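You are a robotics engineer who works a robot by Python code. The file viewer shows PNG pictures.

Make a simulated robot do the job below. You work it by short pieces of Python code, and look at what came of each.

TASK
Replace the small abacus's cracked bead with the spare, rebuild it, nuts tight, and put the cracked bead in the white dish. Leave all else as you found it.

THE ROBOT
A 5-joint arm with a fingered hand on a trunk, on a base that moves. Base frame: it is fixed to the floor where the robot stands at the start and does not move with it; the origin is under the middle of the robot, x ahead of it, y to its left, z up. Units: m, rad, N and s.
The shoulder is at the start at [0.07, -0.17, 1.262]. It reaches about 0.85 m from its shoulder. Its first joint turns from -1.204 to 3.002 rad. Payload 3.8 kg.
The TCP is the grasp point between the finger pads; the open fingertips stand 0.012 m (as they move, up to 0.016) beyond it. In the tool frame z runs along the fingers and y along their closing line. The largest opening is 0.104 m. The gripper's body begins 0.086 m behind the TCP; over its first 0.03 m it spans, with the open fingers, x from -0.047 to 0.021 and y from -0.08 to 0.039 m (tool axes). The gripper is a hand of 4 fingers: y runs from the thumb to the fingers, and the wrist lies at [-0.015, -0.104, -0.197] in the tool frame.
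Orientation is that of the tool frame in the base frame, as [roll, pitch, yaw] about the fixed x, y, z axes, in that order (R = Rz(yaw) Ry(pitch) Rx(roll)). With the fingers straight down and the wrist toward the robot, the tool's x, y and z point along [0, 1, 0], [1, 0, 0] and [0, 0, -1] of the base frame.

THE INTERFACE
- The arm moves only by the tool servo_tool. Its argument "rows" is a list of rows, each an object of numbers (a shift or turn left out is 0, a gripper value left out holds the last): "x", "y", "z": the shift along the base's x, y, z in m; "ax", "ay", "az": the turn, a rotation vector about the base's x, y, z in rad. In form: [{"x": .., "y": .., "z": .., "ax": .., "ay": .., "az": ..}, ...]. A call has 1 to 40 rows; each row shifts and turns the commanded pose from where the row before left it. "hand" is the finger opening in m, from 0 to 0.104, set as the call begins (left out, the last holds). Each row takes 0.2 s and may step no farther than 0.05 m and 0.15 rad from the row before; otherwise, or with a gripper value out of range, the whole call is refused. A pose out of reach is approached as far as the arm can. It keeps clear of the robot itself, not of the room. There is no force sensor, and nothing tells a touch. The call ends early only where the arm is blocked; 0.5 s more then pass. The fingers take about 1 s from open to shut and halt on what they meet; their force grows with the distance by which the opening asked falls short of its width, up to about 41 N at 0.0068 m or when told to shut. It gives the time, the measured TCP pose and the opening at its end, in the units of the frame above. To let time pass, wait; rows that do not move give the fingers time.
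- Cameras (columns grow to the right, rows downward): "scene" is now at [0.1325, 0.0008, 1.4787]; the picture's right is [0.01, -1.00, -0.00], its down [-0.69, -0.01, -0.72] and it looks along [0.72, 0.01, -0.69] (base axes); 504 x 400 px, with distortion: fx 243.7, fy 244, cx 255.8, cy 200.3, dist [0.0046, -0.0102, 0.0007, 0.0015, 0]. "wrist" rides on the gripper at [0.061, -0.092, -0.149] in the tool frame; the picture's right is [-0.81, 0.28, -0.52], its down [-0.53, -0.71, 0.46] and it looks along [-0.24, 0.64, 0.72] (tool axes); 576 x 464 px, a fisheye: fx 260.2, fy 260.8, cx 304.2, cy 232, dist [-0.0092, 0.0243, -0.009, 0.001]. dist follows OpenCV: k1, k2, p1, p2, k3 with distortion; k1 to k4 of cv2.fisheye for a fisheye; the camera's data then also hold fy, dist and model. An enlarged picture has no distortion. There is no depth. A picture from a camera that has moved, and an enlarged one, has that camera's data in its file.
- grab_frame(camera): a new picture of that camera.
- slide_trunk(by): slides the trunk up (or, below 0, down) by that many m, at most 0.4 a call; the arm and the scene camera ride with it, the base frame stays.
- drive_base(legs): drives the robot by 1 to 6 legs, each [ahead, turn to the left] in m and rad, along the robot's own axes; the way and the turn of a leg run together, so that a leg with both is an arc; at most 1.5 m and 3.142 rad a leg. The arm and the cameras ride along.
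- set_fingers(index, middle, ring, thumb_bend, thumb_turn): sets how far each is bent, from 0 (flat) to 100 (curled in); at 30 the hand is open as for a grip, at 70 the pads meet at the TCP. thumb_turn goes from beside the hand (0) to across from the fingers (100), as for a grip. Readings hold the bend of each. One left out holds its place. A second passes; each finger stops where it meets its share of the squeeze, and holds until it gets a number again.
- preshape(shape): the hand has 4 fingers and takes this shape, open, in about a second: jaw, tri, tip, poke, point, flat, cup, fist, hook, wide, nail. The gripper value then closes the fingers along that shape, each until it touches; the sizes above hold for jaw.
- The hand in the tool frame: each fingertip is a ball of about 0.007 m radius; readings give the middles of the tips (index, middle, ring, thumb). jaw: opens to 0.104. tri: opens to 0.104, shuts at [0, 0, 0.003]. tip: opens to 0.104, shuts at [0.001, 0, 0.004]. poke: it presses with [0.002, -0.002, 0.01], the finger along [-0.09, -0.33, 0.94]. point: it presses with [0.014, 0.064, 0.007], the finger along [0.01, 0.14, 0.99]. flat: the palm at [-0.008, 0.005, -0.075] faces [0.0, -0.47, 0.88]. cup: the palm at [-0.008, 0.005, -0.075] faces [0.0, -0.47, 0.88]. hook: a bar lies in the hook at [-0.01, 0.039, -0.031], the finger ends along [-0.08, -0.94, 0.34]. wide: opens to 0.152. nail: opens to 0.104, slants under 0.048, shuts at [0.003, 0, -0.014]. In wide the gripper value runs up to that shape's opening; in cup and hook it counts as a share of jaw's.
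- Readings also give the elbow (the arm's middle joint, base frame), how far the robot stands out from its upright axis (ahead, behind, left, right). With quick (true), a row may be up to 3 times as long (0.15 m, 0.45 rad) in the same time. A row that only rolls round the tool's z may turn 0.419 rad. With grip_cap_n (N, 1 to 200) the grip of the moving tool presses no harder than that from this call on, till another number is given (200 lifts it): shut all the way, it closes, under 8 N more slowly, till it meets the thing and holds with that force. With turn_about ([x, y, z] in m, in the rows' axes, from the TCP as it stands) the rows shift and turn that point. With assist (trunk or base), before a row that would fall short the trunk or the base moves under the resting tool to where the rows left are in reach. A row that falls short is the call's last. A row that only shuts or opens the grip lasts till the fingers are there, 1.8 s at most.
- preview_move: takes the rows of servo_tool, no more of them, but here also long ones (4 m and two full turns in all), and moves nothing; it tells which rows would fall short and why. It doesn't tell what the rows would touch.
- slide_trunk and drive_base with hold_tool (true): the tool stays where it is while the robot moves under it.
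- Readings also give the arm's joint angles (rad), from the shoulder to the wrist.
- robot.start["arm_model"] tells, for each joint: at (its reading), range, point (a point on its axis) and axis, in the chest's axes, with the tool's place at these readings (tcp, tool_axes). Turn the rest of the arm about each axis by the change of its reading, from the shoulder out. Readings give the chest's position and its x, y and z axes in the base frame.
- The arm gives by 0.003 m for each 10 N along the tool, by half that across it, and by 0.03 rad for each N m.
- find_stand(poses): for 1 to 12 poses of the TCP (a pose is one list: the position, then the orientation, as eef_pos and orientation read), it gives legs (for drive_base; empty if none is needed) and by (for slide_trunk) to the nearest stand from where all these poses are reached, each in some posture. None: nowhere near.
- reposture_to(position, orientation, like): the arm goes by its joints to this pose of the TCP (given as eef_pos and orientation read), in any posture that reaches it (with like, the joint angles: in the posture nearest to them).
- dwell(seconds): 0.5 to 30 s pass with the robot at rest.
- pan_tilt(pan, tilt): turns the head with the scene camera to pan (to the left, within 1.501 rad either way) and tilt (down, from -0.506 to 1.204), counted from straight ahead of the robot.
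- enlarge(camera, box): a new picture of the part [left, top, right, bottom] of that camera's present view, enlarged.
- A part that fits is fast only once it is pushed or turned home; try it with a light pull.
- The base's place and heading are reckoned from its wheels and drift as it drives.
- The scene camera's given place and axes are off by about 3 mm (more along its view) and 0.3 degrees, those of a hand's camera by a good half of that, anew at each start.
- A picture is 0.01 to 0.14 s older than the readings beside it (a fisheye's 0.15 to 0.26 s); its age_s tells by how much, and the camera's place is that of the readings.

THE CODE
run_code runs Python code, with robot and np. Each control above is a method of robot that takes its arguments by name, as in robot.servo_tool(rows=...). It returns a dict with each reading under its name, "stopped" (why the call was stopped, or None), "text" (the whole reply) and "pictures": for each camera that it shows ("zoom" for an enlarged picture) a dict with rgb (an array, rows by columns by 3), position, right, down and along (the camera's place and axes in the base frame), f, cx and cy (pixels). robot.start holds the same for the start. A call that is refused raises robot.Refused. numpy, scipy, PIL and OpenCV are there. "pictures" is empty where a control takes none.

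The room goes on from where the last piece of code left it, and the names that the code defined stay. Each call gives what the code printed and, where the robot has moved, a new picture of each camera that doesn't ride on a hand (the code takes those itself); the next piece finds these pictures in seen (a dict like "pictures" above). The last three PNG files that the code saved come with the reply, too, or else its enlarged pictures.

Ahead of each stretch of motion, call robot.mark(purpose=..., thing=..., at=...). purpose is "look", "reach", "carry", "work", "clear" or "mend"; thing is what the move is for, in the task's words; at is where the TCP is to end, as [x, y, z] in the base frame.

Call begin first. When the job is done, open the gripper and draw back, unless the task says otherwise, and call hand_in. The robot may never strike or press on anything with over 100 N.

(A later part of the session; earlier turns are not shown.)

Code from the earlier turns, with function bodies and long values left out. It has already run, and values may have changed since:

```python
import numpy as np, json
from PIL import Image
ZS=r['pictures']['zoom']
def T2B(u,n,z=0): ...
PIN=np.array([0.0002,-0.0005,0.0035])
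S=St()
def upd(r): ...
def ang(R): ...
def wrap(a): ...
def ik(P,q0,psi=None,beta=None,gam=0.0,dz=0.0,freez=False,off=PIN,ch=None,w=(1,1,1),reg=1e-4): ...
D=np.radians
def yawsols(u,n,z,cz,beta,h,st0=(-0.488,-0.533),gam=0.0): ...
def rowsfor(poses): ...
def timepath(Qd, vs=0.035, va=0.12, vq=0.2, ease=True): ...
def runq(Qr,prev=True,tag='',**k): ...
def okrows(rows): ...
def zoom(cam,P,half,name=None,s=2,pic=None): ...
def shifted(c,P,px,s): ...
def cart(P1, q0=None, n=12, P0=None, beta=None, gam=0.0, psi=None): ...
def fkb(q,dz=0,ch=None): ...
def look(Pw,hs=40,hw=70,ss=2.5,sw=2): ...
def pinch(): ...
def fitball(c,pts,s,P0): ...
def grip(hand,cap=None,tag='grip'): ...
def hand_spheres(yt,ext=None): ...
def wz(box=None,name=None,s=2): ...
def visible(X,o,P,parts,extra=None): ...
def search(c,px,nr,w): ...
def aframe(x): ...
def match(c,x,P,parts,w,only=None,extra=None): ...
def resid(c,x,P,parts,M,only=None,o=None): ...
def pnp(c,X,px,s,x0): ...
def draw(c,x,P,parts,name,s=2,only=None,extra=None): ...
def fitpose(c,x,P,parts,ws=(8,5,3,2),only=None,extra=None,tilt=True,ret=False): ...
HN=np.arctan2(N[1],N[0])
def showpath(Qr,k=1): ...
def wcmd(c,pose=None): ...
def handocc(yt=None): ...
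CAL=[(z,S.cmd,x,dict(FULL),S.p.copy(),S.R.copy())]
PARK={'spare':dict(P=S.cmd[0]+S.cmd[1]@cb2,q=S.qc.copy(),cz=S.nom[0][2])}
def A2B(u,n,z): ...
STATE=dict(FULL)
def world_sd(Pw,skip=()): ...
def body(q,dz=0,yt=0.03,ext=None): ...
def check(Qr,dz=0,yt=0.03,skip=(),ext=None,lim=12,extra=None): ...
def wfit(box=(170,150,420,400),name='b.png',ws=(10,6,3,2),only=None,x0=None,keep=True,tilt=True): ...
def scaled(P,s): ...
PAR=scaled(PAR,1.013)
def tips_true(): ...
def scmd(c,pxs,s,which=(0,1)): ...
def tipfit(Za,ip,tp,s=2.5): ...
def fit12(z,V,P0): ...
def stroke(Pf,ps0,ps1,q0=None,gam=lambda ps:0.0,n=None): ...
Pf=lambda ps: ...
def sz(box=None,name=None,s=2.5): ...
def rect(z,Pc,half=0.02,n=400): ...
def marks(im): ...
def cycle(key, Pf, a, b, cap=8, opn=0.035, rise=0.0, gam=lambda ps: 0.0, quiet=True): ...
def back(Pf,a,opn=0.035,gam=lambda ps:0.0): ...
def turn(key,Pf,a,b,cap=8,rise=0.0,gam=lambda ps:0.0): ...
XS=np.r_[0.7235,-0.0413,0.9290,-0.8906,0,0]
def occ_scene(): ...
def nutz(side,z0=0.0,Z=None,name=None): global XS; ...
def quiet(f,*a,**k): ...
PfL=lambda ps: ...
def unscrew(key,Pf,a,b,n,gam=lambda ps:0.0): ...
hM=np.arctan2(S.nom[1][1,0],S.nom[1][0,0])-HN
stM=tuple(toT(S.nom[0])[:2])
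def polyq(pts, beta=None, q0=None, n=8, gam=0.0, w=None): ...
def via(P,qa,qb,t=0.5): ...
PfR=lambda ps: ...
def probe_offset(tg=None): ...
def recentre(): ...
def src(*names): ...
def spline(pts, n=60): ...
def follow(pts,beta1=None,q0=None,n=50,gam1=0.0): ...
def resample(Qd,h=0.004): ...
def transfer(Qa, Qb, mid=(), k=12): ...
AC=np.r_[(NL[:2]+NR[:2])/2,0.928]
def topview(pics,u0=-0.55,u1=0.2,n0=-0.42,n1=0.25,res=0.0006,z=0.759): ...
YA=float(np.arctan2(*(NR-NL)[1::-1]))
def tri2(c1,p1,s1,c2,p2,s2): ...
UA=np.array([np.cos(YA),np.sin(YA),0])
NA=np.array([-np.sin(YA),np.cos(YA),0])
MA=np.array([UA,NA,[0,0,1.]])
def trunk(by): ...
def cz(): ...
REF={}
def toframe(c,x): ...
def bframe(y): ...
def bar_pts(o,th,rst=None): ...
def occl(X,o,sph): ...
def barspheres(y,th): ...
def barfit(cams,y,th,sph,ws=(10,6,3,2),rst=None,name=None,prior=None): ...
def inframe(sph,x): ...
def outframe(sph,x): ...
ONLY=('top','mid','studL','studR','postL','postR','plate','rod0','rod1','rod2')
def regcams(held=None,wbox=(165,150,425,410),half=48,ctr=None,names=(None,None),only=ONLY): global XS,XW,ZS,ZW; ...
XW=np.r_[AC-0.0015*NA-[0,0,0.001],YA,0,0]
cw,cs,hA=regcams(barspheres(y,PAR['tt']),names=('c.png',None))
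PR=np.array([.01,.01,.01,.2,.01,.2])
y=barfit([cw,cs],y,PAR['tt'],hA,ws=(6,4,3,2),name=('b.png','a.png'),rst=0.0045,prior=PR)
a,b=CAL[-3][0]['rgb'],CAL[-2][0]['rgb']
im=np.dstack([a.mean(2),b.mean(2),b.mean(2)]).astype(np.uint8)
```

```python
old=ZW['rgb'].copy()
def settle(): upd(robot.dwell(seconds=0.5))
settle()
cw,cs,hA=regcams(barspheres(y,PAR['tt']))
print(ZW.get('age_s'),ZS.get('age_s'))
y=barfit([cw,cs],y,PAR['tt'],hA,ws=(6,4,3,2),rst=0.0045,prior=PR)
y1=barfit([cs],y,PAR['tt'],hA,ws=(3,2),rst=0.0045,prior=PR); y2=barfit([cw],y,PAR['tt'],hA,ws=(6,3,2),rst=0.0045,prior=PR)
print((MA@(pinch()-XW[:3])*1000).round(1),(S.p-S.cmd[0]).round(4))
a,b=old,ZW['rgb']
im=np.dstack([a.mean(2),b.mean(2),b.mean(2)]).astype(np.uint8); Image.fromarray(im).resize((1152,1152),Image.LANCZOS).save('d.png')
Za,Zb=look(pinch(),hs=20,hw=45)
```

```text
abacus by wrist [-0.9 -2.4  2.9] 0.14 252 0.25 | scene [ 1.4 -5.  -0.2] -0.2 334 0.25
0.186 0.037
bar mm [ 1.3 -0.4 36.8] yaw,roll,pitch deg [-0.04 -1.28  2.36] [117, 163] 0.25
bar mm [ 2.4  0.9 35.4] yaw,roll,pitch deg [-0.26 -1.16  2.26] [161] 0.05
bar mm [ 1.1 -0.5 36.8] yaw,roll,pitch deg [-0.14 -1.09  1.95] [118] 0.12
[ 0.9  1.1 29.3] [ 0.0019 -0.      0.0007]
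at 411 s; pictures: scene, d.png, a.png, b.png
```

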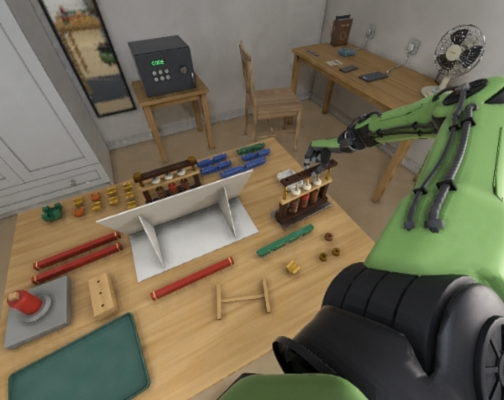

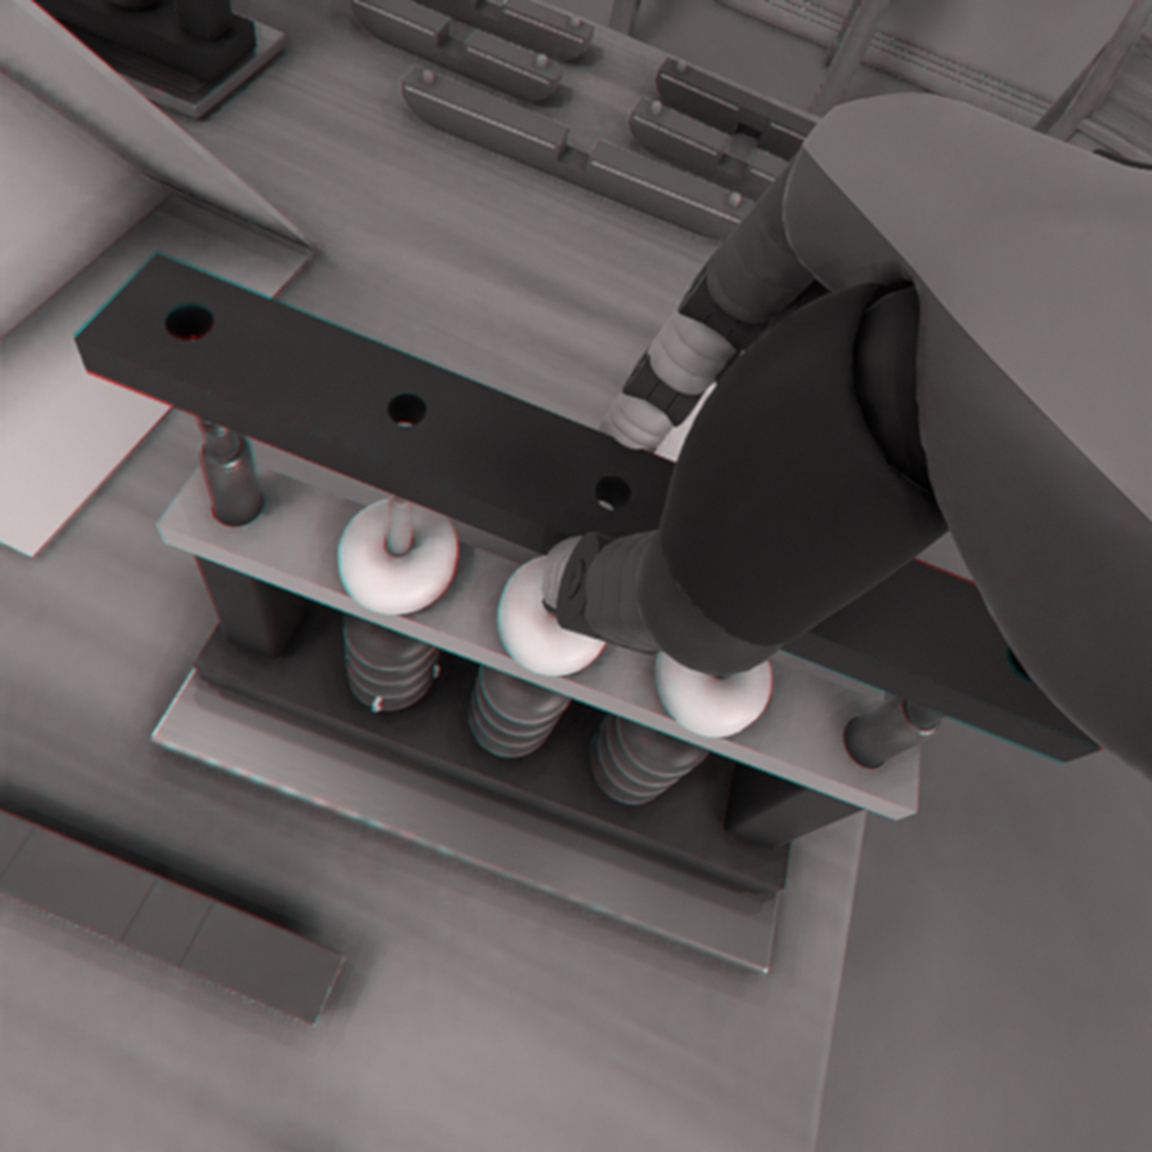

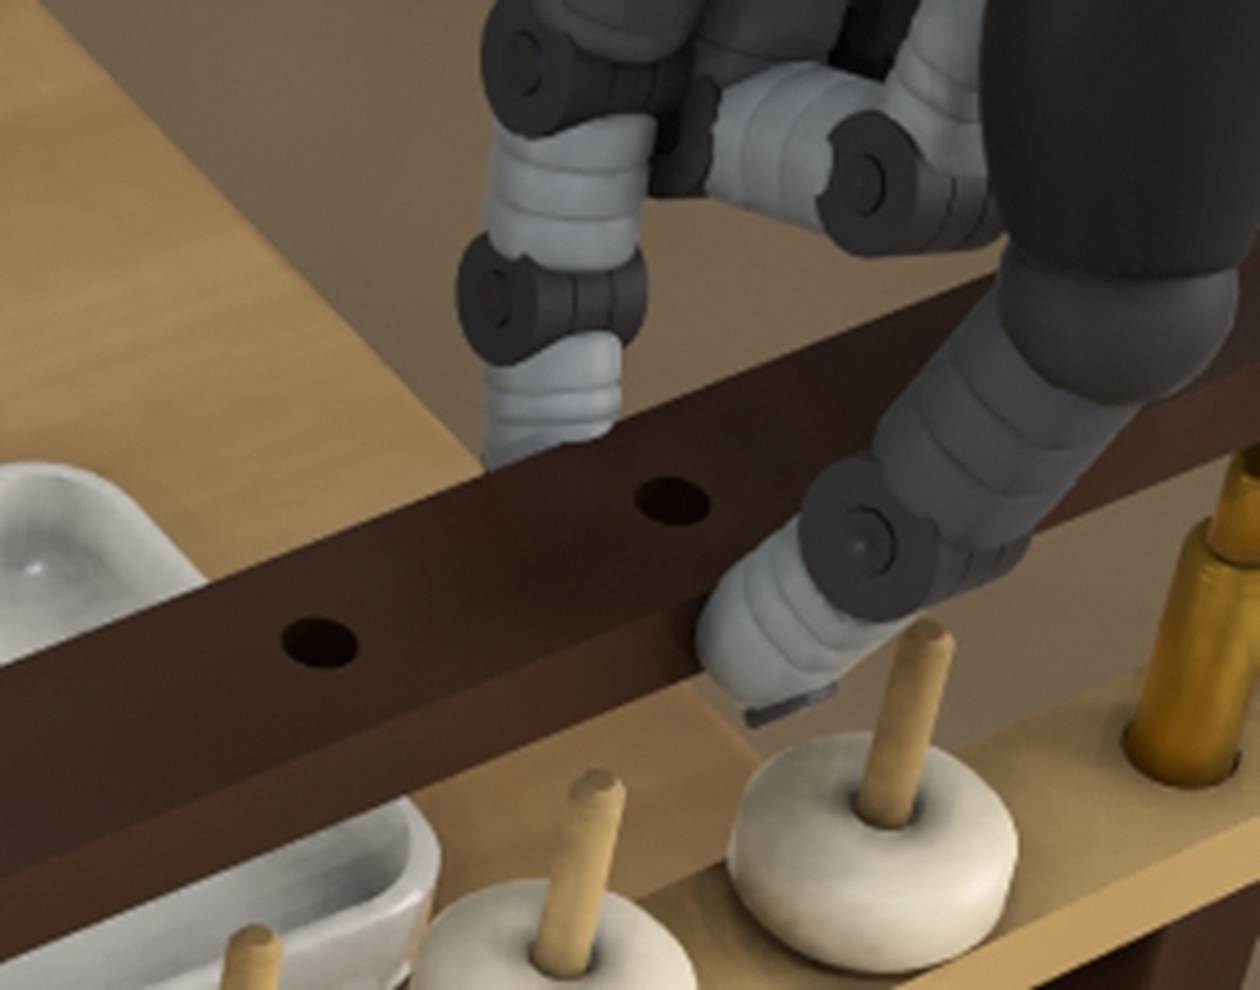

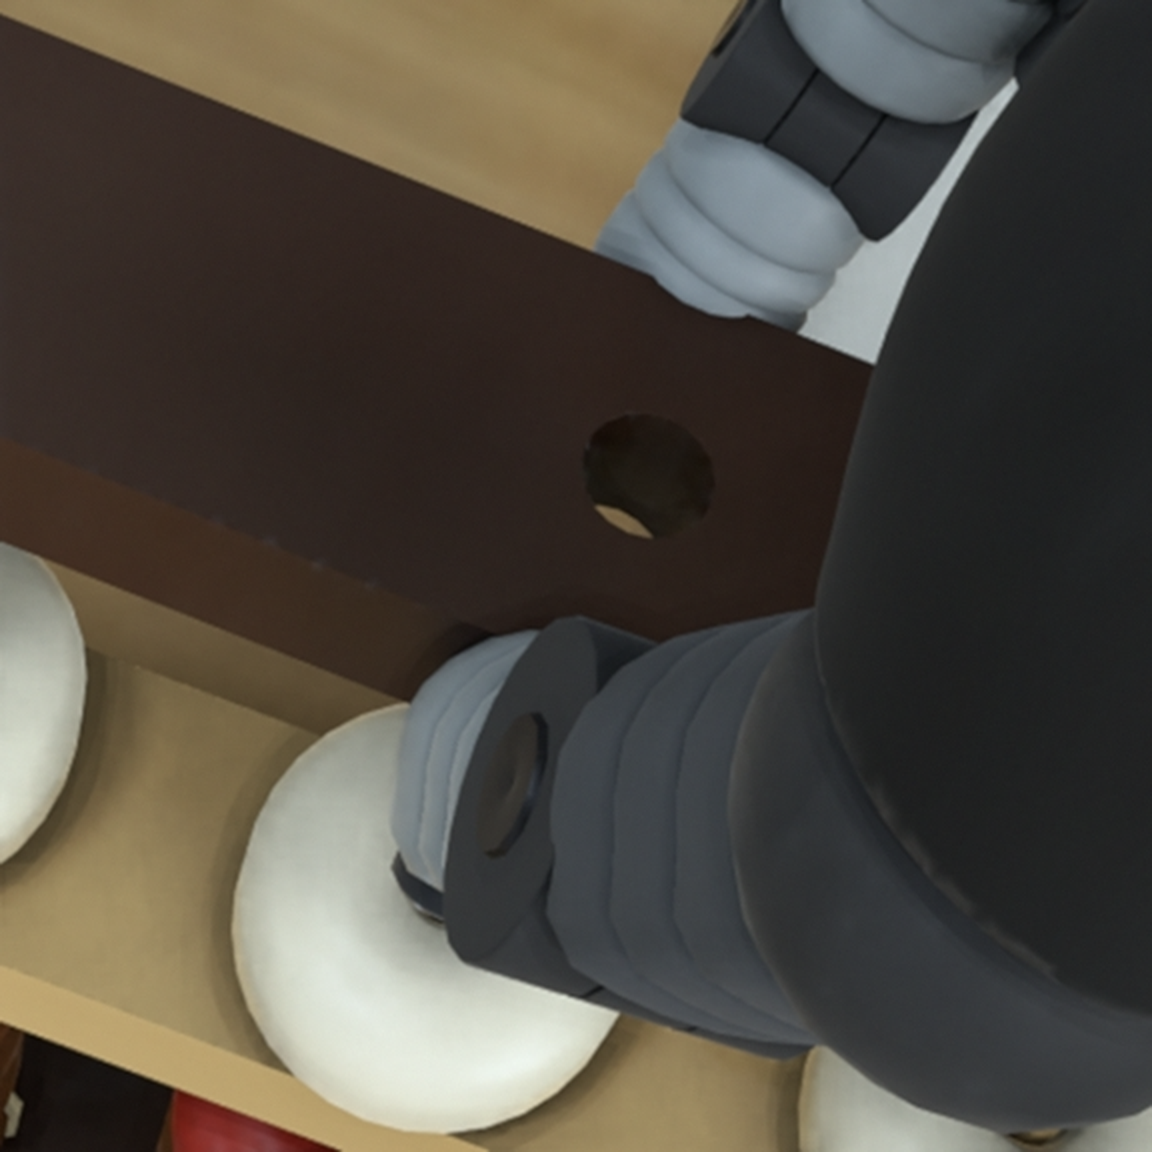

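```python
P0=S.cmd[0]+S.cmd[1]@tips_true()[1]; c_=shifted(Za,P0[None],[(764,640)],2.5)
tb=fitball(c_,[(696,640),(701,615),(703,670),(722,696)],2.5,P0); print(tb)
Zs=scmd(Za,[tb[2]],2.5,which=(1,)); Zw=wcmd(Zb)
P,g=tri2(Zs,(672,501),2.5,Zw,(648,476),2); print((MA@(P-pinch())*1000).round(1),round(g*1000,2))
REF['top1']=(ZW,ZS,S.cmd,S.qc.copy(),cz(),y.copy(),XW.copy())
# bar in the tool frame
t,R=bframe(y); tA,RA=aframe(XW); tb_,Rb_=tA+RA@t,RA@R
BARS=np.array([[u,n,-0.006] for u in np.linspace(-0.104,0.104,27) for n in (-0.007,0.007)])
barT=np.c_[(tb_+BARS@Rb_.T-S.cmd[0])@S.cmd[1],np.full(len(BARS),0.0062)]
bl=ang(S.cmd[1])[1]-D(2.2); print(np.degrees(bl))
Pg=T2B(-0.01,-0.285,0.7595+0.0075)
qg,_,e=ik(Pg,np.array([-1.02,1.17,1.24,0.6,1.28]),beta=bl); print(qg,e)
Qa=cart(pinch()+[0,0,0.006]-0.02*NA,beta=bl+D(4)); Qb=cart(Pg+[0,0,0.025],q0=qg,beta=bl+D(3))[::-1]
qm=via(T2B(0.0,-0.07,0.945),Qa[-1],Qb[0],0.15)
Q=transfer(Qa,Qb,mid=[qm]); Qr=timepath(Q,vs=0.025,va=0.08,vq=0.12); showpath(Qr,2); check(Q[::2],yt=0.018,extra=barT,lim=25)
print(okrows(rowsfor([fkb(q) for q in Qr]))[0])
```

```text
(array([ 0.7124, -0.0518,  0.9613]), np.float64(0.008575250065420538), array([782.8108, 632.5382]), array([-0.01,  0.  ,  0.01, -0.  ]))
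tip resid px [[0.0, -0.0]] shift 6.34 1.65
[0.5 0.8 3.1] 0.2
17.043637265180227
[-1.05    1.2022  1.2423  0.6564  1.2734] 2.7207042179158866e-10
[ 0.003 -0.004  0.962] [ 2. 20.  0.] [-0.83  1.77  1.15  0.61  2.09]
[ 0.002 -0.036  0.958] [10. 23.  1.] [-0.84  1.73  1.09  0.8   1.99]
[ 0.001 -0.078  0.936] [14. 26.  1.] [-0.88  1.66  1.07  0.9   1.9 ]
[ 0.002 -0.113  0.904] [16. 25.  1.] [-0.92  1.59  1.1   0.88  1.78]
[ 0.002 -0.149  0.874] [18. 24.  1.] [-0.96  1.53  1.12  0.87  1.67]
[ 0.001 -0.188  0.846] [20. 23.  1.] [-1.    1.46  1.15  0.85  1.55]
[-0.003 -0.228  0.821] [22. 22.  0.] [-1.04  1.39  1.17  0.83  1.43]
[-0.008 -0.269  0.799] [24. 21.  0.] [-1.08  1.32  1.2   0.81  1.31]
[-0.01  -0.285  0.773] [19. 18. -0.] [-1.06  1.22  1.23  0.69  1.27]
[-0.01  -0.285  0.767] [17. 17.  0.] [-1.05  1.2   1.24  0.66  1.27]
clearance {'pin-1': (16.7, 0), 'pin1': (8.1, 17), 'table': (-1.6, 110)} of 111
True
at 411 s; pictures: scene
```

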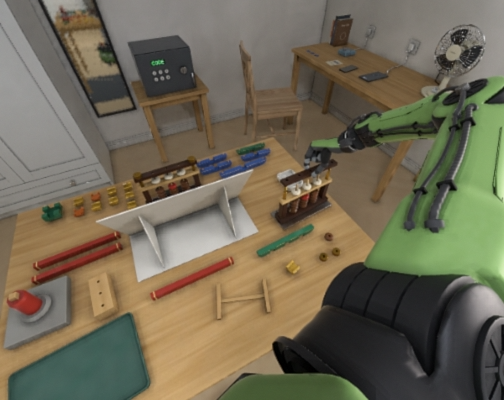

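```python
Pg=T2B(-0.01,-0.285,0.7685)
qg,_,e=ik(Pg,qg,beta=bl)
Qa=cart(pinch()+[0,0,0.012]-0.022*NA,beta=bl+D(5)); Qb=cart(Pg+[0,0,0.025],q0=qg,beta=bl+D(3))[::-1]
qm=via(T2B(0.0,-0.07,0.955),Qa[-1],Qb[0],0.12)
Q=transfer(Qa,Qb,mid=[qm]); Qr=timepath(Q,vs=0.025,va=0.08,vq=0.12); check(Q[::2],yt=0.018,extra=barT,lim=25)
runq(Qr,tag='park top'); settle()
Za,Zb=look(pinch(),hs=60,hw=125)
```

```text
clearance {'pin-1': (16.7, 0), 'pin1': (9.1, 0), 'table': (-0.1, 116)} of 117
park top t 415.3 stopped None err mm [1.8 1.4 1.6] deg [-0.18 -0.12 -0.03] q [-1.054  1.211  1.246  0.654  1.269] open 0.0191 chest [ 0.0002 -0.0005  1.2881]
at 416 s; pictures: scene, a.png, b.png
```

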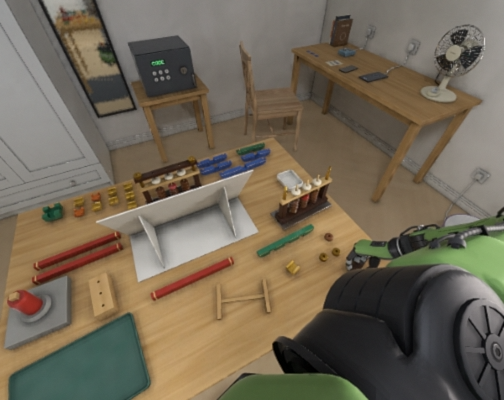

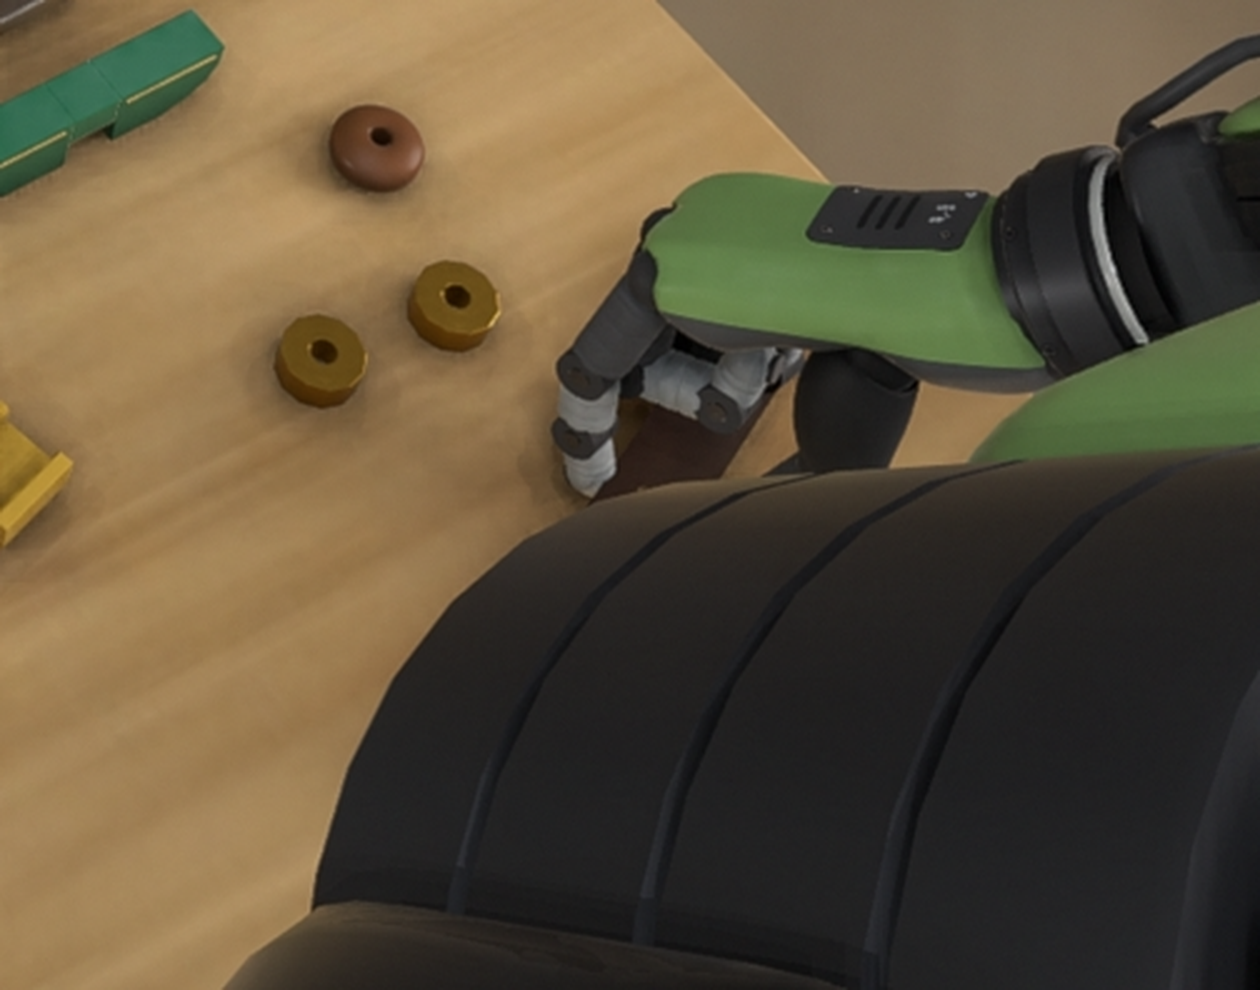

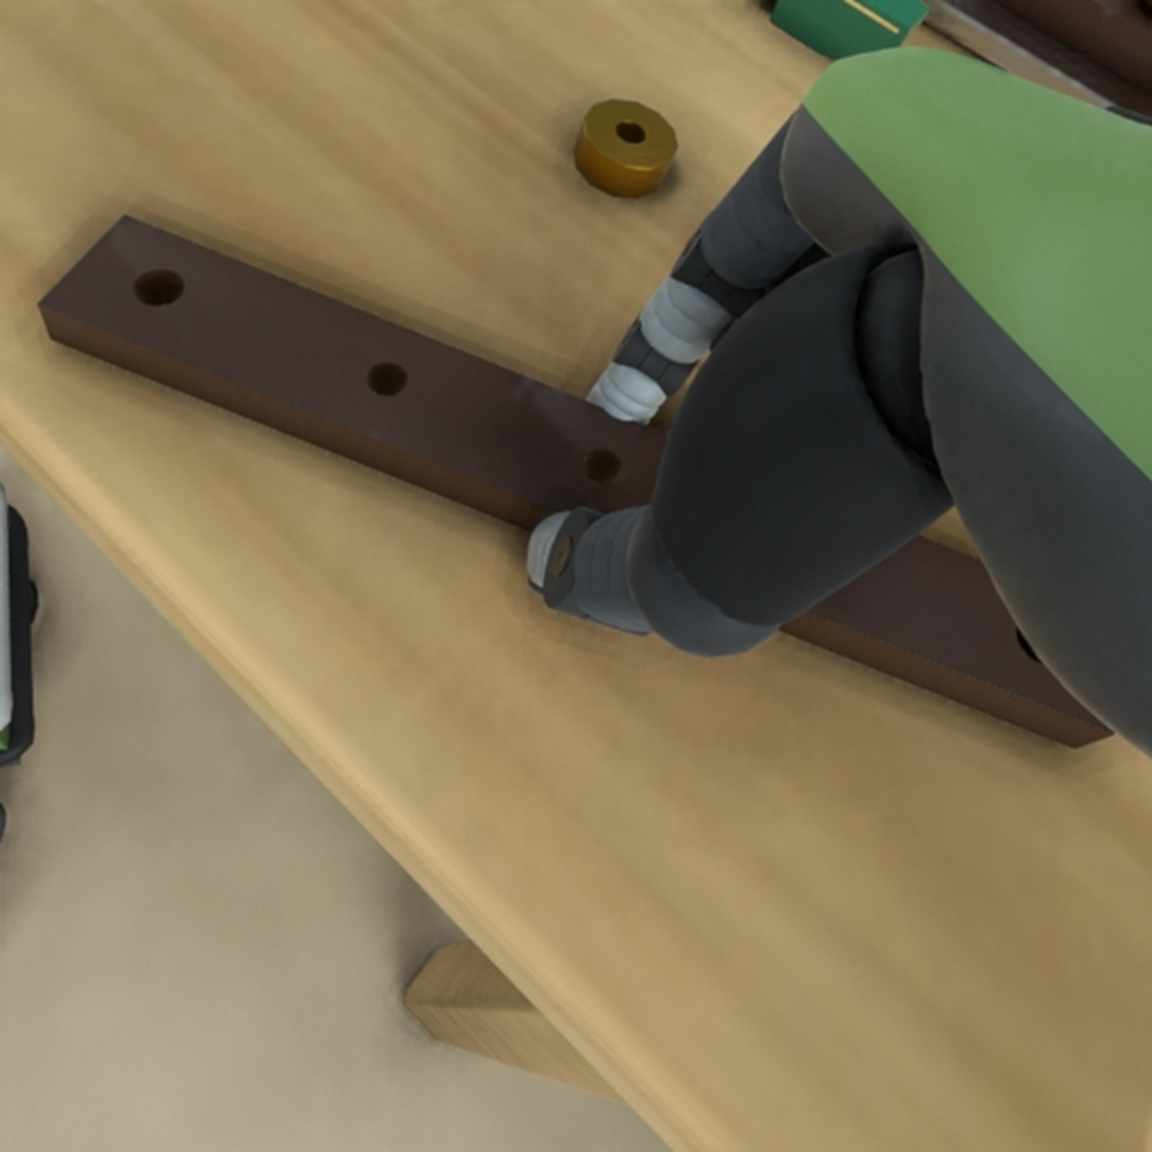

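```python
IDF=np.array([0,0,0,0.])
def barw(y0,th,name=None,rst=0.0045,ws=(8,5,3,2)):
    Z=wcmd(wz([165,150,425,410])); y_=barfit([Z],y0,th,handocc(),ws=ws,rst=rst,prior=PR,name=(name,) if name else None); return y_,Z
yawb=ang(S.cmd[1])[0]-np.pi/2
y0=np.r_[pinch()+[0,0,0.007],yawb,0,0]
ya,_=barw(y0,PAR['tt']); print(((ya[:3]-pinch())*1000).round(1),np.degrees(ya[3]-yawb))
robot.mark(purpose='clear',thing='top bar',at=(pinch()+[0,0,0.04]).tolist())
grip(0.040); settle()
yb,Z=barw(ya-[0,0,0.002,0,0,0],PAR['tt'],'b.png'); print(((yb[:3]-pinch())*1000).round(1),np.degrees(yb[3]-yawb))
PARK['top']={'P':np.r_[yb[:2],0.7665],'yaw':yb[3],'q':S.qc.copy(),'cz':cz(),'y':yb.copy(),'Z':Z}
```

```text
bar mm [ 494.8 -210.6  775.8] yaw,roll,pitch deg [-33.32  -0.24   0.21] [112] 0.22
[-0.9 -1.3  7.3] 0.11247237023859659
grip t 417.3 stopped None err mm [2.3 0.9 1.5] deg [-0.43 -0.09  0.15] q [-1.056  1.211  1.246  0.654  1.269] open 0.0422 chest [ 0.0004 -0.0005  1.2881]
[[0.0002, 0.0282, 0.004], [0.0014, -0.0292, 0.003]] [54.0, 93.0, 95.0, 54.0, 100.0]
bar mm [ 494.6 -210.7  774. ] yaw,roll,pitch deg [-33.11   0.71   0.51] [128] 0.24
[-1.2 -1.4  5.5] 0.3252008568203386
at 418 s; pictures: scene, b.png
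```

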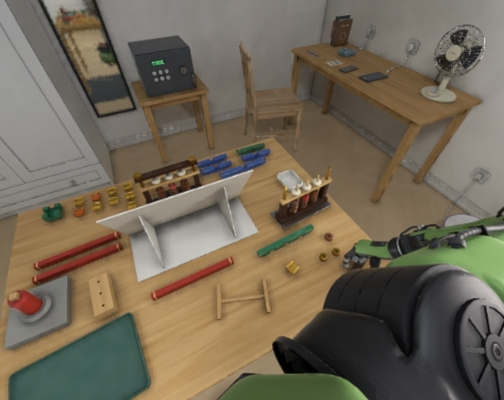

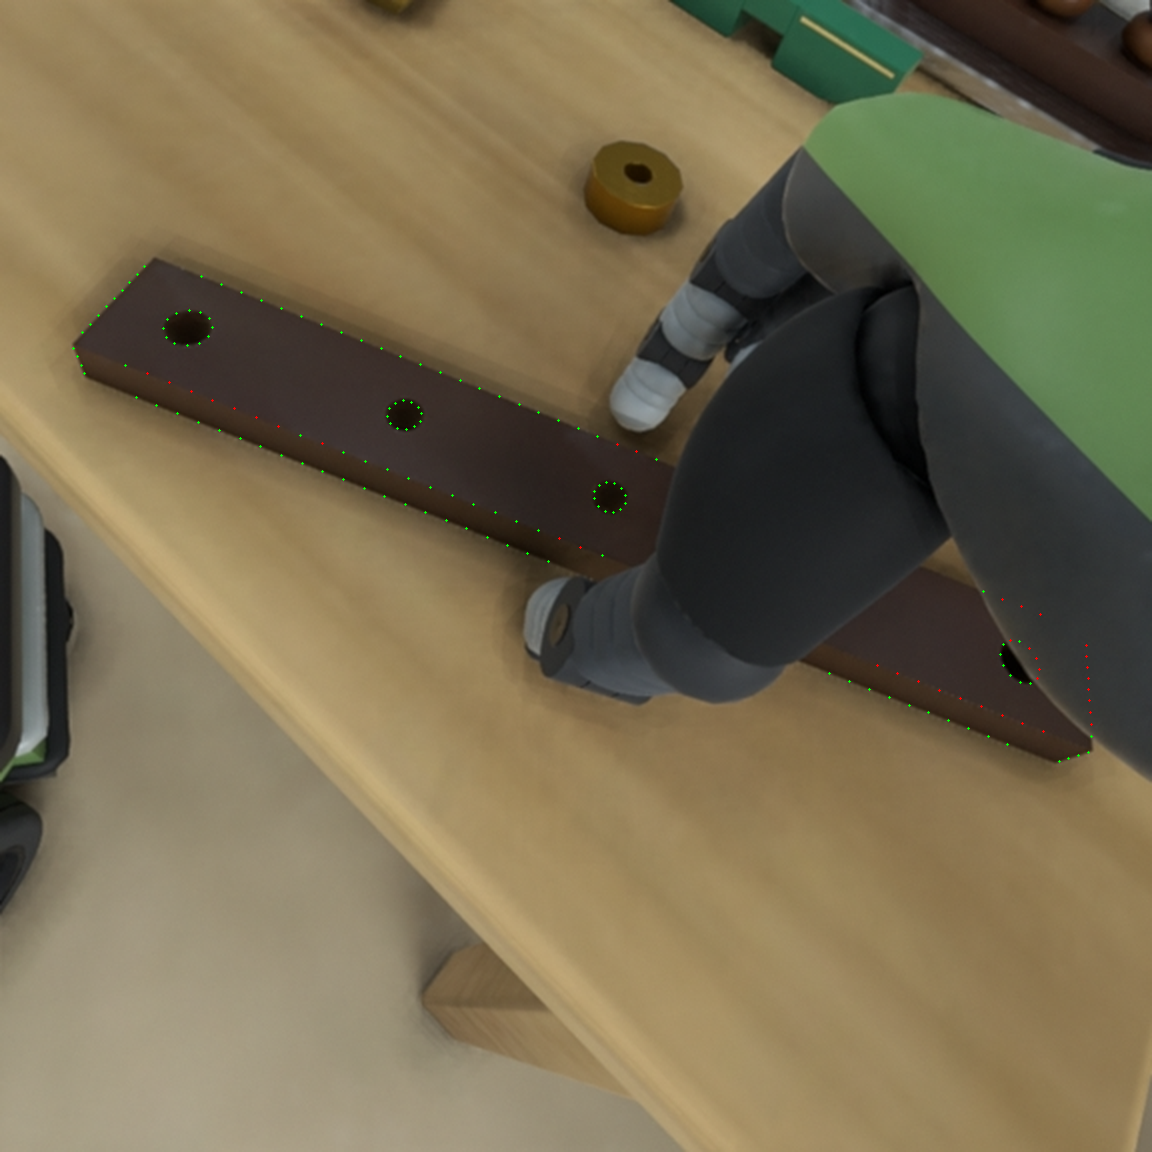

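```python
AC2=AC-0.0015*NA
UR=0.0453
def RP(i,z): return np.r_[(AC2+(i-1)*UR*UA)[:2],z]
XA=np.r_[AC2,YA]
ZWH=0.928-0.0433+0.0078
for c_ in (1.24,1.26,1.2867):
    dz=c_-cz(); print('cz',c_)
    for i in range(3):
        for b in (8,14,20):
            q,_,e=ik(RP(i,ZWH),np.array([-0.9,1.8,1.29,0.3,2.05]),beta=D(b),dz=dz); q2,_,e2=ik(RP(i,ZWH+0.042),q,beta=D(b),dz=dz)
            print(i,b,np.degrees(wrap(ang(fkb(q)[1])[0]-HN)).round(),np.degrees(wrap(ang(fkb(q2)[1])[0]-HN)).round(),q.round(2),round(e,3),round(e2,3))
    for (u,n) in [(-0.04,-0.15),(-0.085,-0.15),(-0.125,-0.15),(-0.11,-0.215),(-0.22,-0.15),(-0.22,-0.2),(0.05,-0.15),(0.04,-0.2)]:
        print((u,n),{b:[p for p,q in yawsols(u,n,0.768,c_,D(b),hM,stM)] for b in (8,14,20)})
```

```text
cz 1.24
0 8 17.0 35.0 [-0.88  1.86  1.33  0.43  1.85] 0.0 0.0
0 14 7.0 24.0 [-0.86  1.82  1.34  0.4   2.01] 0.0 0.0
0 20 -1.0 14.0 [-0.83  1.77  1.35  0.38  2.14] 0.0 0.0
1 8 9.0 25.0 [-0.89  1.82  1.23  0.44  1.93] 0.0 0.0
1 14 -1.0 15.0 [-0.87  1.79  1.23  0.42  2.09] 0.0 0.0
1 20 -9.0 6.0 [-0.84  1.74  1.24  0.39  2.21] 0.0 0.0
2 8 -2.0 13.0 [-0.92  1.8   1.14  0.4   2.06] 0.0 0.0
2 14 -11.0 3.0 [-0.9   1.77  1.15  0.38  2.21] 0.0 0.0
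2 20 -19.0 -5.0 [-0.86  1.72  1.16  0.35  2.33] 0.0 0.0
(-0.04, -0.15) {8: [-46, 22], 14: [-56, 12], 20: [-68, 4]}
(-0.085, -0.15) {8: [-36, 24], 14: [-50, 14], 20: [8]}
(-0.125, -0.15) {8: [-22, 18, -78], 14: [-42, 12, -68], 20: [6]}
(-0.11, -0.215) {8: [-66], 14: [], 20: []}
(-0.22, -0.15) {8: [-34], 14: [-36], 20: [-34]}
(-0.22, -0.2) {8: [-16], 14: [-2], 20: [4]}
(0.05, -0.15) {8: [2], 14: [-6], 20: [-12]}
(0.04, -0.2) {8: [24], 14: [14], 20: [4]}
cz 1.26
0 8 5.0 27.0 [-0.9   1.84  1.42  0.21  1.99] 0.0 0.0
0 14 -4.0 17.0 [-0.88  1.8   1.43  0.18  2.14] 0.0 0.0
0 20 -12.0 8.0 [-0.85  1.74  1.44  0.15  2.26] 0.0 0.0
1 8 -2.0 18.0 [-0.92  1.81  1.31  0.24  2.07] 0.0 0.0
1 14 -11.0 8.0 [-0.9   1.77  1.32  0.21  2.21] 0.0 0.0
1 20 -19.0 -1.0 [-0.86  1.72  1.34  0.18  2.32] 0.0 0.0
2 8 -13.0 6.0 [-0.96  1.81  1.22  0.21  2.22] 0.0 0.0
2 14 -21.0 -3.0 [-0.93  1.77  1.24  0.18  2.36] 0.0 0.0
2 20 -29.0 -11.0 [-0.89  1.72  1.26  0.14  2.46] 0.0 0.0
(-0.04, -0.15) {8: [-36, 4], 14: [-52, -2], 20: [-70, -8]}
(-0.085, -0.15) {8: [-24, 0], 14: [-48, -4, -92], 20: [-6]}
(-0.125, -0.15) {8: [-62], 14: [-48], 20: [-12]}
(-0.11, -0.215) {8: [-100], 14: [28], 20: [20]}
(-0.22, -0.15) {8: [-30], 14: [-34], 20: [-34]}
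(-0.22, -0.2) {8: [-18], 14: [-16], 20: [-12]}
(0.05, -0.15) {8: [-44, -12], 14: [-56, -18], 20: [-70, -22]}
(0.04, -0.2) {8: [14], 14: [4], 20: [-82, -4]}
cz 1.2867
0 8 -18.0 15.0 [-1.    1.9   1.56 -0.18  2.38] 0.0 0.0
0 14 -28.0 5.0 [-0.99  1.87  1.59 -0.26  2.56] 0.0 0.0
0 20 -41.0 -56.0 [-1.    1.85  1.65 -0.39  2.77] 0.0 0.206
1 8 -22.0 7.0 [-1.02  1.87  1.44 -0.1   2.41] 0.0 0.0
1 14 -32.0 -3.0 [-1.01  1.84  1.46 -0.16  2.58] 0.0 0.0
1 20 -43.0 -11.0 [-0.99  1.81  1.51 -0.27  2.75] 0.0 0.0
2 8 -30.0 -5.0 [-1.08  1.88  1.32 -0.07  2.55] 0.0 0.0
2 14 -39.0 -13.0 [-1.07  1.86  1.35 -0.13  2.71] 0.0 0.0
2 20 -49.0 -21.0 [-1.05  1.82  1.39 -0.22  2.87] 0.0 0.0
(-0.04, -0.15) {8: [], 14: [], 20: [-26, -138]}
(-0.085, -0.15) {8: [-118, -78], 14: [-52], 20: [-26]}
(-0.125, -0.15) {8: [-48], 14: [-42], 20: [-32]}
(-0.11, -0.215) {8: [14, -120], 14: [8], 20: [2]}
(-0.22, -0.15) {8: [-28], 14: [-32], 20: [-32]}
(-0.22, -0.2) {8: [-18], 14: [-20], 20: [-20]}
(0.05, -0.15) {8: [], 14: [], 20: [-64, -40]}
(0.04, -0.2) {8: [-58, -2], 14: [-70, -10], 20: [-84, -16]}
at 418 s; pictures: none, as the robot has not moved
```

```python
def clr(q,dz=0,yt=0.029,skip=(),ext=None):
    B=body(q,dz,yt,ext); o={k:round(float((v-B[:,3]).min()*1000),1) for k,v in world_sd(B[:,:3],skip).items()}
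    return {k:v for k,v in sorted(o.items(),key=lambda kv:kv[1])[:3]}
for c_ in (1.24,1.26,1.2867):
    dz=c_-cz(); print('cz',c_)
    for i in range(3):
        for b in (-10,-4,2,6,10,14):
            q,_,e=ik(RP(i,ZWH+0.001),np.array([-0.9,1.8,1.29,0.3,2.05]),beta=D(b),dz=dz)
            print(i,b,np.degrees(wrap(ang(fkb(q)[1])[0]-HN)).round(),round(e,3),clr(q,dz,skip=(f'white{i}','mid')))
```

```text
cz 1.24
0 -10 50.0 0.0 {'rod0': -0.4, 'pin-1': 3.7, 'white1': 5.8}
0 -4 39.0 0.0 {'rod0': 0.3, 'white1': 11.2, 'pin-1': 15.7}
0 2 28.0 0.0 {'rod0': 2.2, 'rod1': 15.7, 'white1': 16.7}
0 6 21.0 0.0 {'rod0': 3.9, 'rod1': 10.6, 'white1': 20.2}
0 10 14.0 0.0 {'rod1': 5.3, 'rod0': 5.8, 'white1': 22.8}
0 14 8.0 0.0 {'rod1': 0.1, 'rod0': 7.8, 'white1': 19.6}
1 -10 41.0 0.0 {'rod1': -0.4, 'white0': 10.1, 'white2': 10.9}
1 -4 30.0 0.0 {'rod1': 0.1, 'white2': 16.2, 'white0': 17.1}
1 2 20.0 0.0 {'rod1': 1.9, 'rod2': 13.1, 'white2': 21.6}
1 6 13.0 0.0 {'rod1': 3.5, 'rod2': 8.2, 'white2': 24.9}
1 10 6.0 0.0 {'rod2': 3.5, 'rod1': 5.3, 'white2': 22.2}
1 14 -0.0 0.0 {'rod2': -0.8, 'rod1': 7.3, 'white2': 18.9}
2 -10 29.0 0.0 {'rod2': -0.5, 'white1': 17.1, 'pin1': 19.8}
2 -4 18.0 0.0 {'rod2': -0.1, 'pin1': 13.6, 'studR': 22.2}
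2 2 8.0 0.0 {'rod2': 1.4, 'pin1': 7.5, 'studR': 16.2}
2 6 1.0 0.0 {'rod2': 3.0, 'pin1': 3.8, 'studR': 12.2}
2 10 -5.0 0.0 {'pin1': -0.1, 'rod2': 4.7, 'studR': 8.0}
2 14 -11.0 0.0 {'pin1': -4.3, 'studR': 3.7, 'rod2': 6.7}
cz 1.26
0 -10 36.0 0.0 {'rod0': -0.4, 'pin-1': 11.8, 'white1': 13.0}
0 -4 26.0 0.0 {'rod0': 0.3, 'white1': 17.9, 'rod1': 18.6}
0 2 16.0 0.0 {'rod0': 2.3, 'rod1': 11.7, 'white1': 22.9}
0 6 9.0 0.0 {'rod0': 4.0, 'rod1': 7.0, 'white1': 25.0}
0 10 3.0 0.0 {'rod1': 2.7, 'rod0': 5.8, 'white1': 21.9}
0 14 -3.0 0.0 {'rod1': -1.8, 'rod0': 7.8, 'white1': 18.6}
1 -10 28.0 0.0 {'rod1': -0.4, 'white2': 17.4, 'white0': 17.7}
1 -4 18.0 0.0 {'rod1': 0.1, 'rod2': 17.2, 'white2': 22.3}
1 2 8.0 0.0 {'rod1': 1.9, 'rod2': 10.7, 'white2': 27.0}
1 6 2.0 0.0 {'rod1': 3.5, 'rod2': 6.5, 'white2': 24.4}
1 10 -4.0 0.0 {'rod2': 1.9, 'rod1': 5.3, 'white2': 21.2}
1 14 -10.0 0.0 {'rod2': -3.0, 'rod1': 7.3, 'white2': 18.1}
2 -10 16.0 0.0 {'rod2': -0.5, 'pin1': 17.5, 'white1': 23.8}
2 -4 7.0 0.0 {'rod2': -0.1, 'pin1': 11.8, 'studR': 21.0}
2 2 -3.0 0.0 {'rod2': 1.4, 'pin1': 5.8, 'studR': 14.9}
2 6 -9.0 0.0 {'pin1': 1.4, 'rod2': 3.0, 'studR': 10.5}
2 10 -15.0 0.0 {'pin1': -3.3, 'rod2': 4.7, 'studR': 6.1}
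2 14 -21.0 0.0 {'pin1': -8.1, 'studR': 2.1, 'rod2': 6.7}
cz 1.2867
0 -10 6.0 0.0 {'rod0': -0.4, 'rod1': 20.4, 'white1': 27.7}
0 -4 0.0 0.0 {'rod0': 0.4, 'rod1': 14.6, 'white1': 30.1}
0 2 -7.0 0.0 {'rod0': 2.3, 'rod1': 8.0, 'white1': 26.1}
0 6 -14.0 0.0 {'rod1': 3.0, 'rod0': 4.0, 'white1': 23.4}
0 10 -20.0 0.0 {'rod1': -2.1, 'rod0': 5.8, 'white1': 20.8}
0 14 -27.0 0.0 {'rod1': -6.1, 'rod0': 7.8, 'white1': 17.8}
1 -10 3.0 0.0 {'rod1': -0.4, 'rod2': 20.5, 'white2': 29.5}
1 -4 -4.0 0.0 {'rod1': 0.1, 'rod2': 14.4, 'white0': 29.3}
1 2 -12.0 0.0 {'rod1': 1.9, 'rod2': 7.3, 'white0': 25.6}
1 6 -18.0 0.0 {'rod2': 2.2, 'rod1': 3.5, 'white0': 22.8}
1 10 -24.0 0.0 {'rod2': -2.8, 'rod1': 5.3, 'white0': 19.7}
1 14 -31.0 0.0 {'rod2': -6.1, 'rod1': 7.3, 'white2': 16.1}
2 -10 -5.0 0.0 {'rod2': -0.5, 'pin1': 14.8, 'studR': 24.5}
2 -4 -12.0 0.0 {'rod2': -0.1, 'pin1': 7.9, 'studR': 18.2}
2 2 -20.0 0.0 {'pin1': 0.1, 'rod2': 1.4, 'studR': 11.4}
2 6 -26.0 0.0 {'pin1': -6.6, 'rod2': 3.0, 'studR': 7.4}
2 10 -32.0 0.0 {'pin1': -11.4, 'studR': 4.7, 'rod2': 4.8}
2 14 -38.0 0.0 {'pin1': -6.0, 'studR': 2.1, 'rod2': 6.8}
at 418 s; pictures: none, as the robot has not moved
```

```python
CZW=1.24; dz=CZW-cz()
BW=[9,8,5]
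QW=[ik(RP(i,ZWH+0.0008),np.array([-0.9,1.8,1.29,0.3,2.05]),beta=D(BW[i]),dz=dz)[0] for i in range(3)]
Qa=cart(pinch()+[0,0,0.028],beta=D(22))
p_,R_=fkb(QW[0]); Pab=p_+R_@PIN
qm=via(T2B(-0.04,-0.09,0.935),Qa[-1],QW[0],0.8)
Q=transfer(Qa,np.array([QW[0]]),mid=[qm]); Qr=timepath(Q,vs=0.03,va=0.11,vq=0.15); showpath(Qr,2); check(Q[::2],yt=0.029,lim=15)
for d_ in np.linspace(0,dz,6): print(clr(QW[0],d_,skip=('mid',)))
print(okrows(rowsfor([fkb(q) for q in Qr]))[0])
```

```text
[-0.01  -0.285  0.78 ] [20. 19. -0.] [-1.07  1.25  1.22  0.74  1.29]
[-0.011 -0.249  0.815] [24. 23. -0.] [-1.06  1.36  1.18  0.86  1.39]
[-0.016 -0.2    0.845] [24. 25. -0.] [-1.02  1.46  1.18  0.88  1.51]
[-0.023 -0.153  0.879] [24. 26.  0.] [-0.98  1.56  1.17  0.91  1.63]
[-0.034 -0.11   0.915] [24. 27.  1.] [-0.93  1.66  1.16  0.93  1.75]
[-0.041 -0.061  0.933] [22. 22.  2.] [-0.9   1.75  1.21  0.79  1.83]
[-0.042 -0.01   0.938] [17. 11.  1.] [-0.88  1.83  1.31  0.5   1.86]
[-0.042  0.001  0.94 ] [16.  9.  0.] [-0.88  1.85  1.33  0.44  1.87]
clearance {'rod0': (4.6, 105), 'table': (-0.1, 0), 'p_top': (6.9, 0)} of 120
{'rod0': 23.5, 'white0': 35.0, 'pin-1': 38.0}
{'rod0': 19.8, 'white0': 26.3, 'white1': 36.0}
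{'white0': 18.1, 'rod0': 18.8, 'rod1': 29.7}
{'white0': 10.9, 'rod0': 18.4, 'rod1': 21.0}
{'white0': 6.4, 'rod0': 10.7, 'rod1': 13.0}
{'rod0': 5.2, 'white0': 6.0, 'rod1': 6.5}
True
at 418 s; pictures: scene
```

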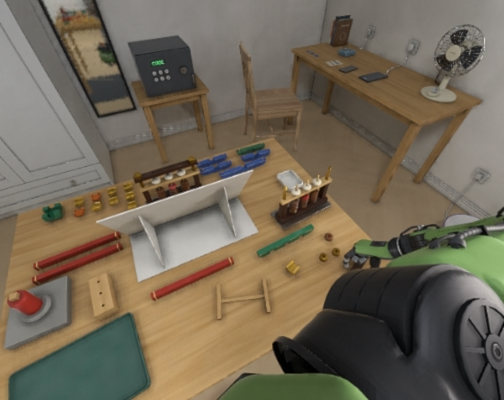

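```python
qm=via(T2B(-0.04,-0.06,0.952),Qa[-1],QW[0],0.85)
Q=transfer(Qa,np.array([QW[0]]),mid=[qm]); Qr=timepath(Q,vs=0.03,va=0.11,vq=0.15); check(Q[::2],yt=0.029,lim=15)
robot.mark(purpose='reach',thing='left white bead',at=RP(0,ZWH).tolist())
runq(Qr,tag='over w0',hand=0.043)
trunk(dz); settle()
XW=np.r_[AC-0.002*NA+[0,0,0.002],YA,0,0]
cw,cs,hA=regcams()
print((MA@(pinch()-XW[:3])*1000).round(1))
Za,Zb=look(pinch()+[0,0,0.012],hs=25,hw=65)
```

```text
clearance {'rod0': (12.6, 105), 'table': (-0.1, 0), 'p_top': (6.9, 0)} of 121
over w0 t 421.3 stopped None err mm [1.5 0.8 0.6] deg [-0.21 -0.14  0.04] q [-0.88   1.854  1.332  0.426  1.868] open 0.0429 chest [ 0.0005 -0.0007  1.288 ]
trunk t 422.4 stopped None err mm [ 1.5  1.6 -0.4] deg [-0.17 -0.31  0.08] q [-0.878  1.855  1.33   0.429  1.871] open 0.0429 chest [-0.0002 -0.0003  1.2397]
abacus by wrist [ 0.  -2.3  3. ] -0.02 242 0.26 | scene [ 1.4 -5.  -0.1] -0.19 293 0.26
[-45.3   0.8 -37.7]
at 423 s; pictures: scene, a.png, b.png
```

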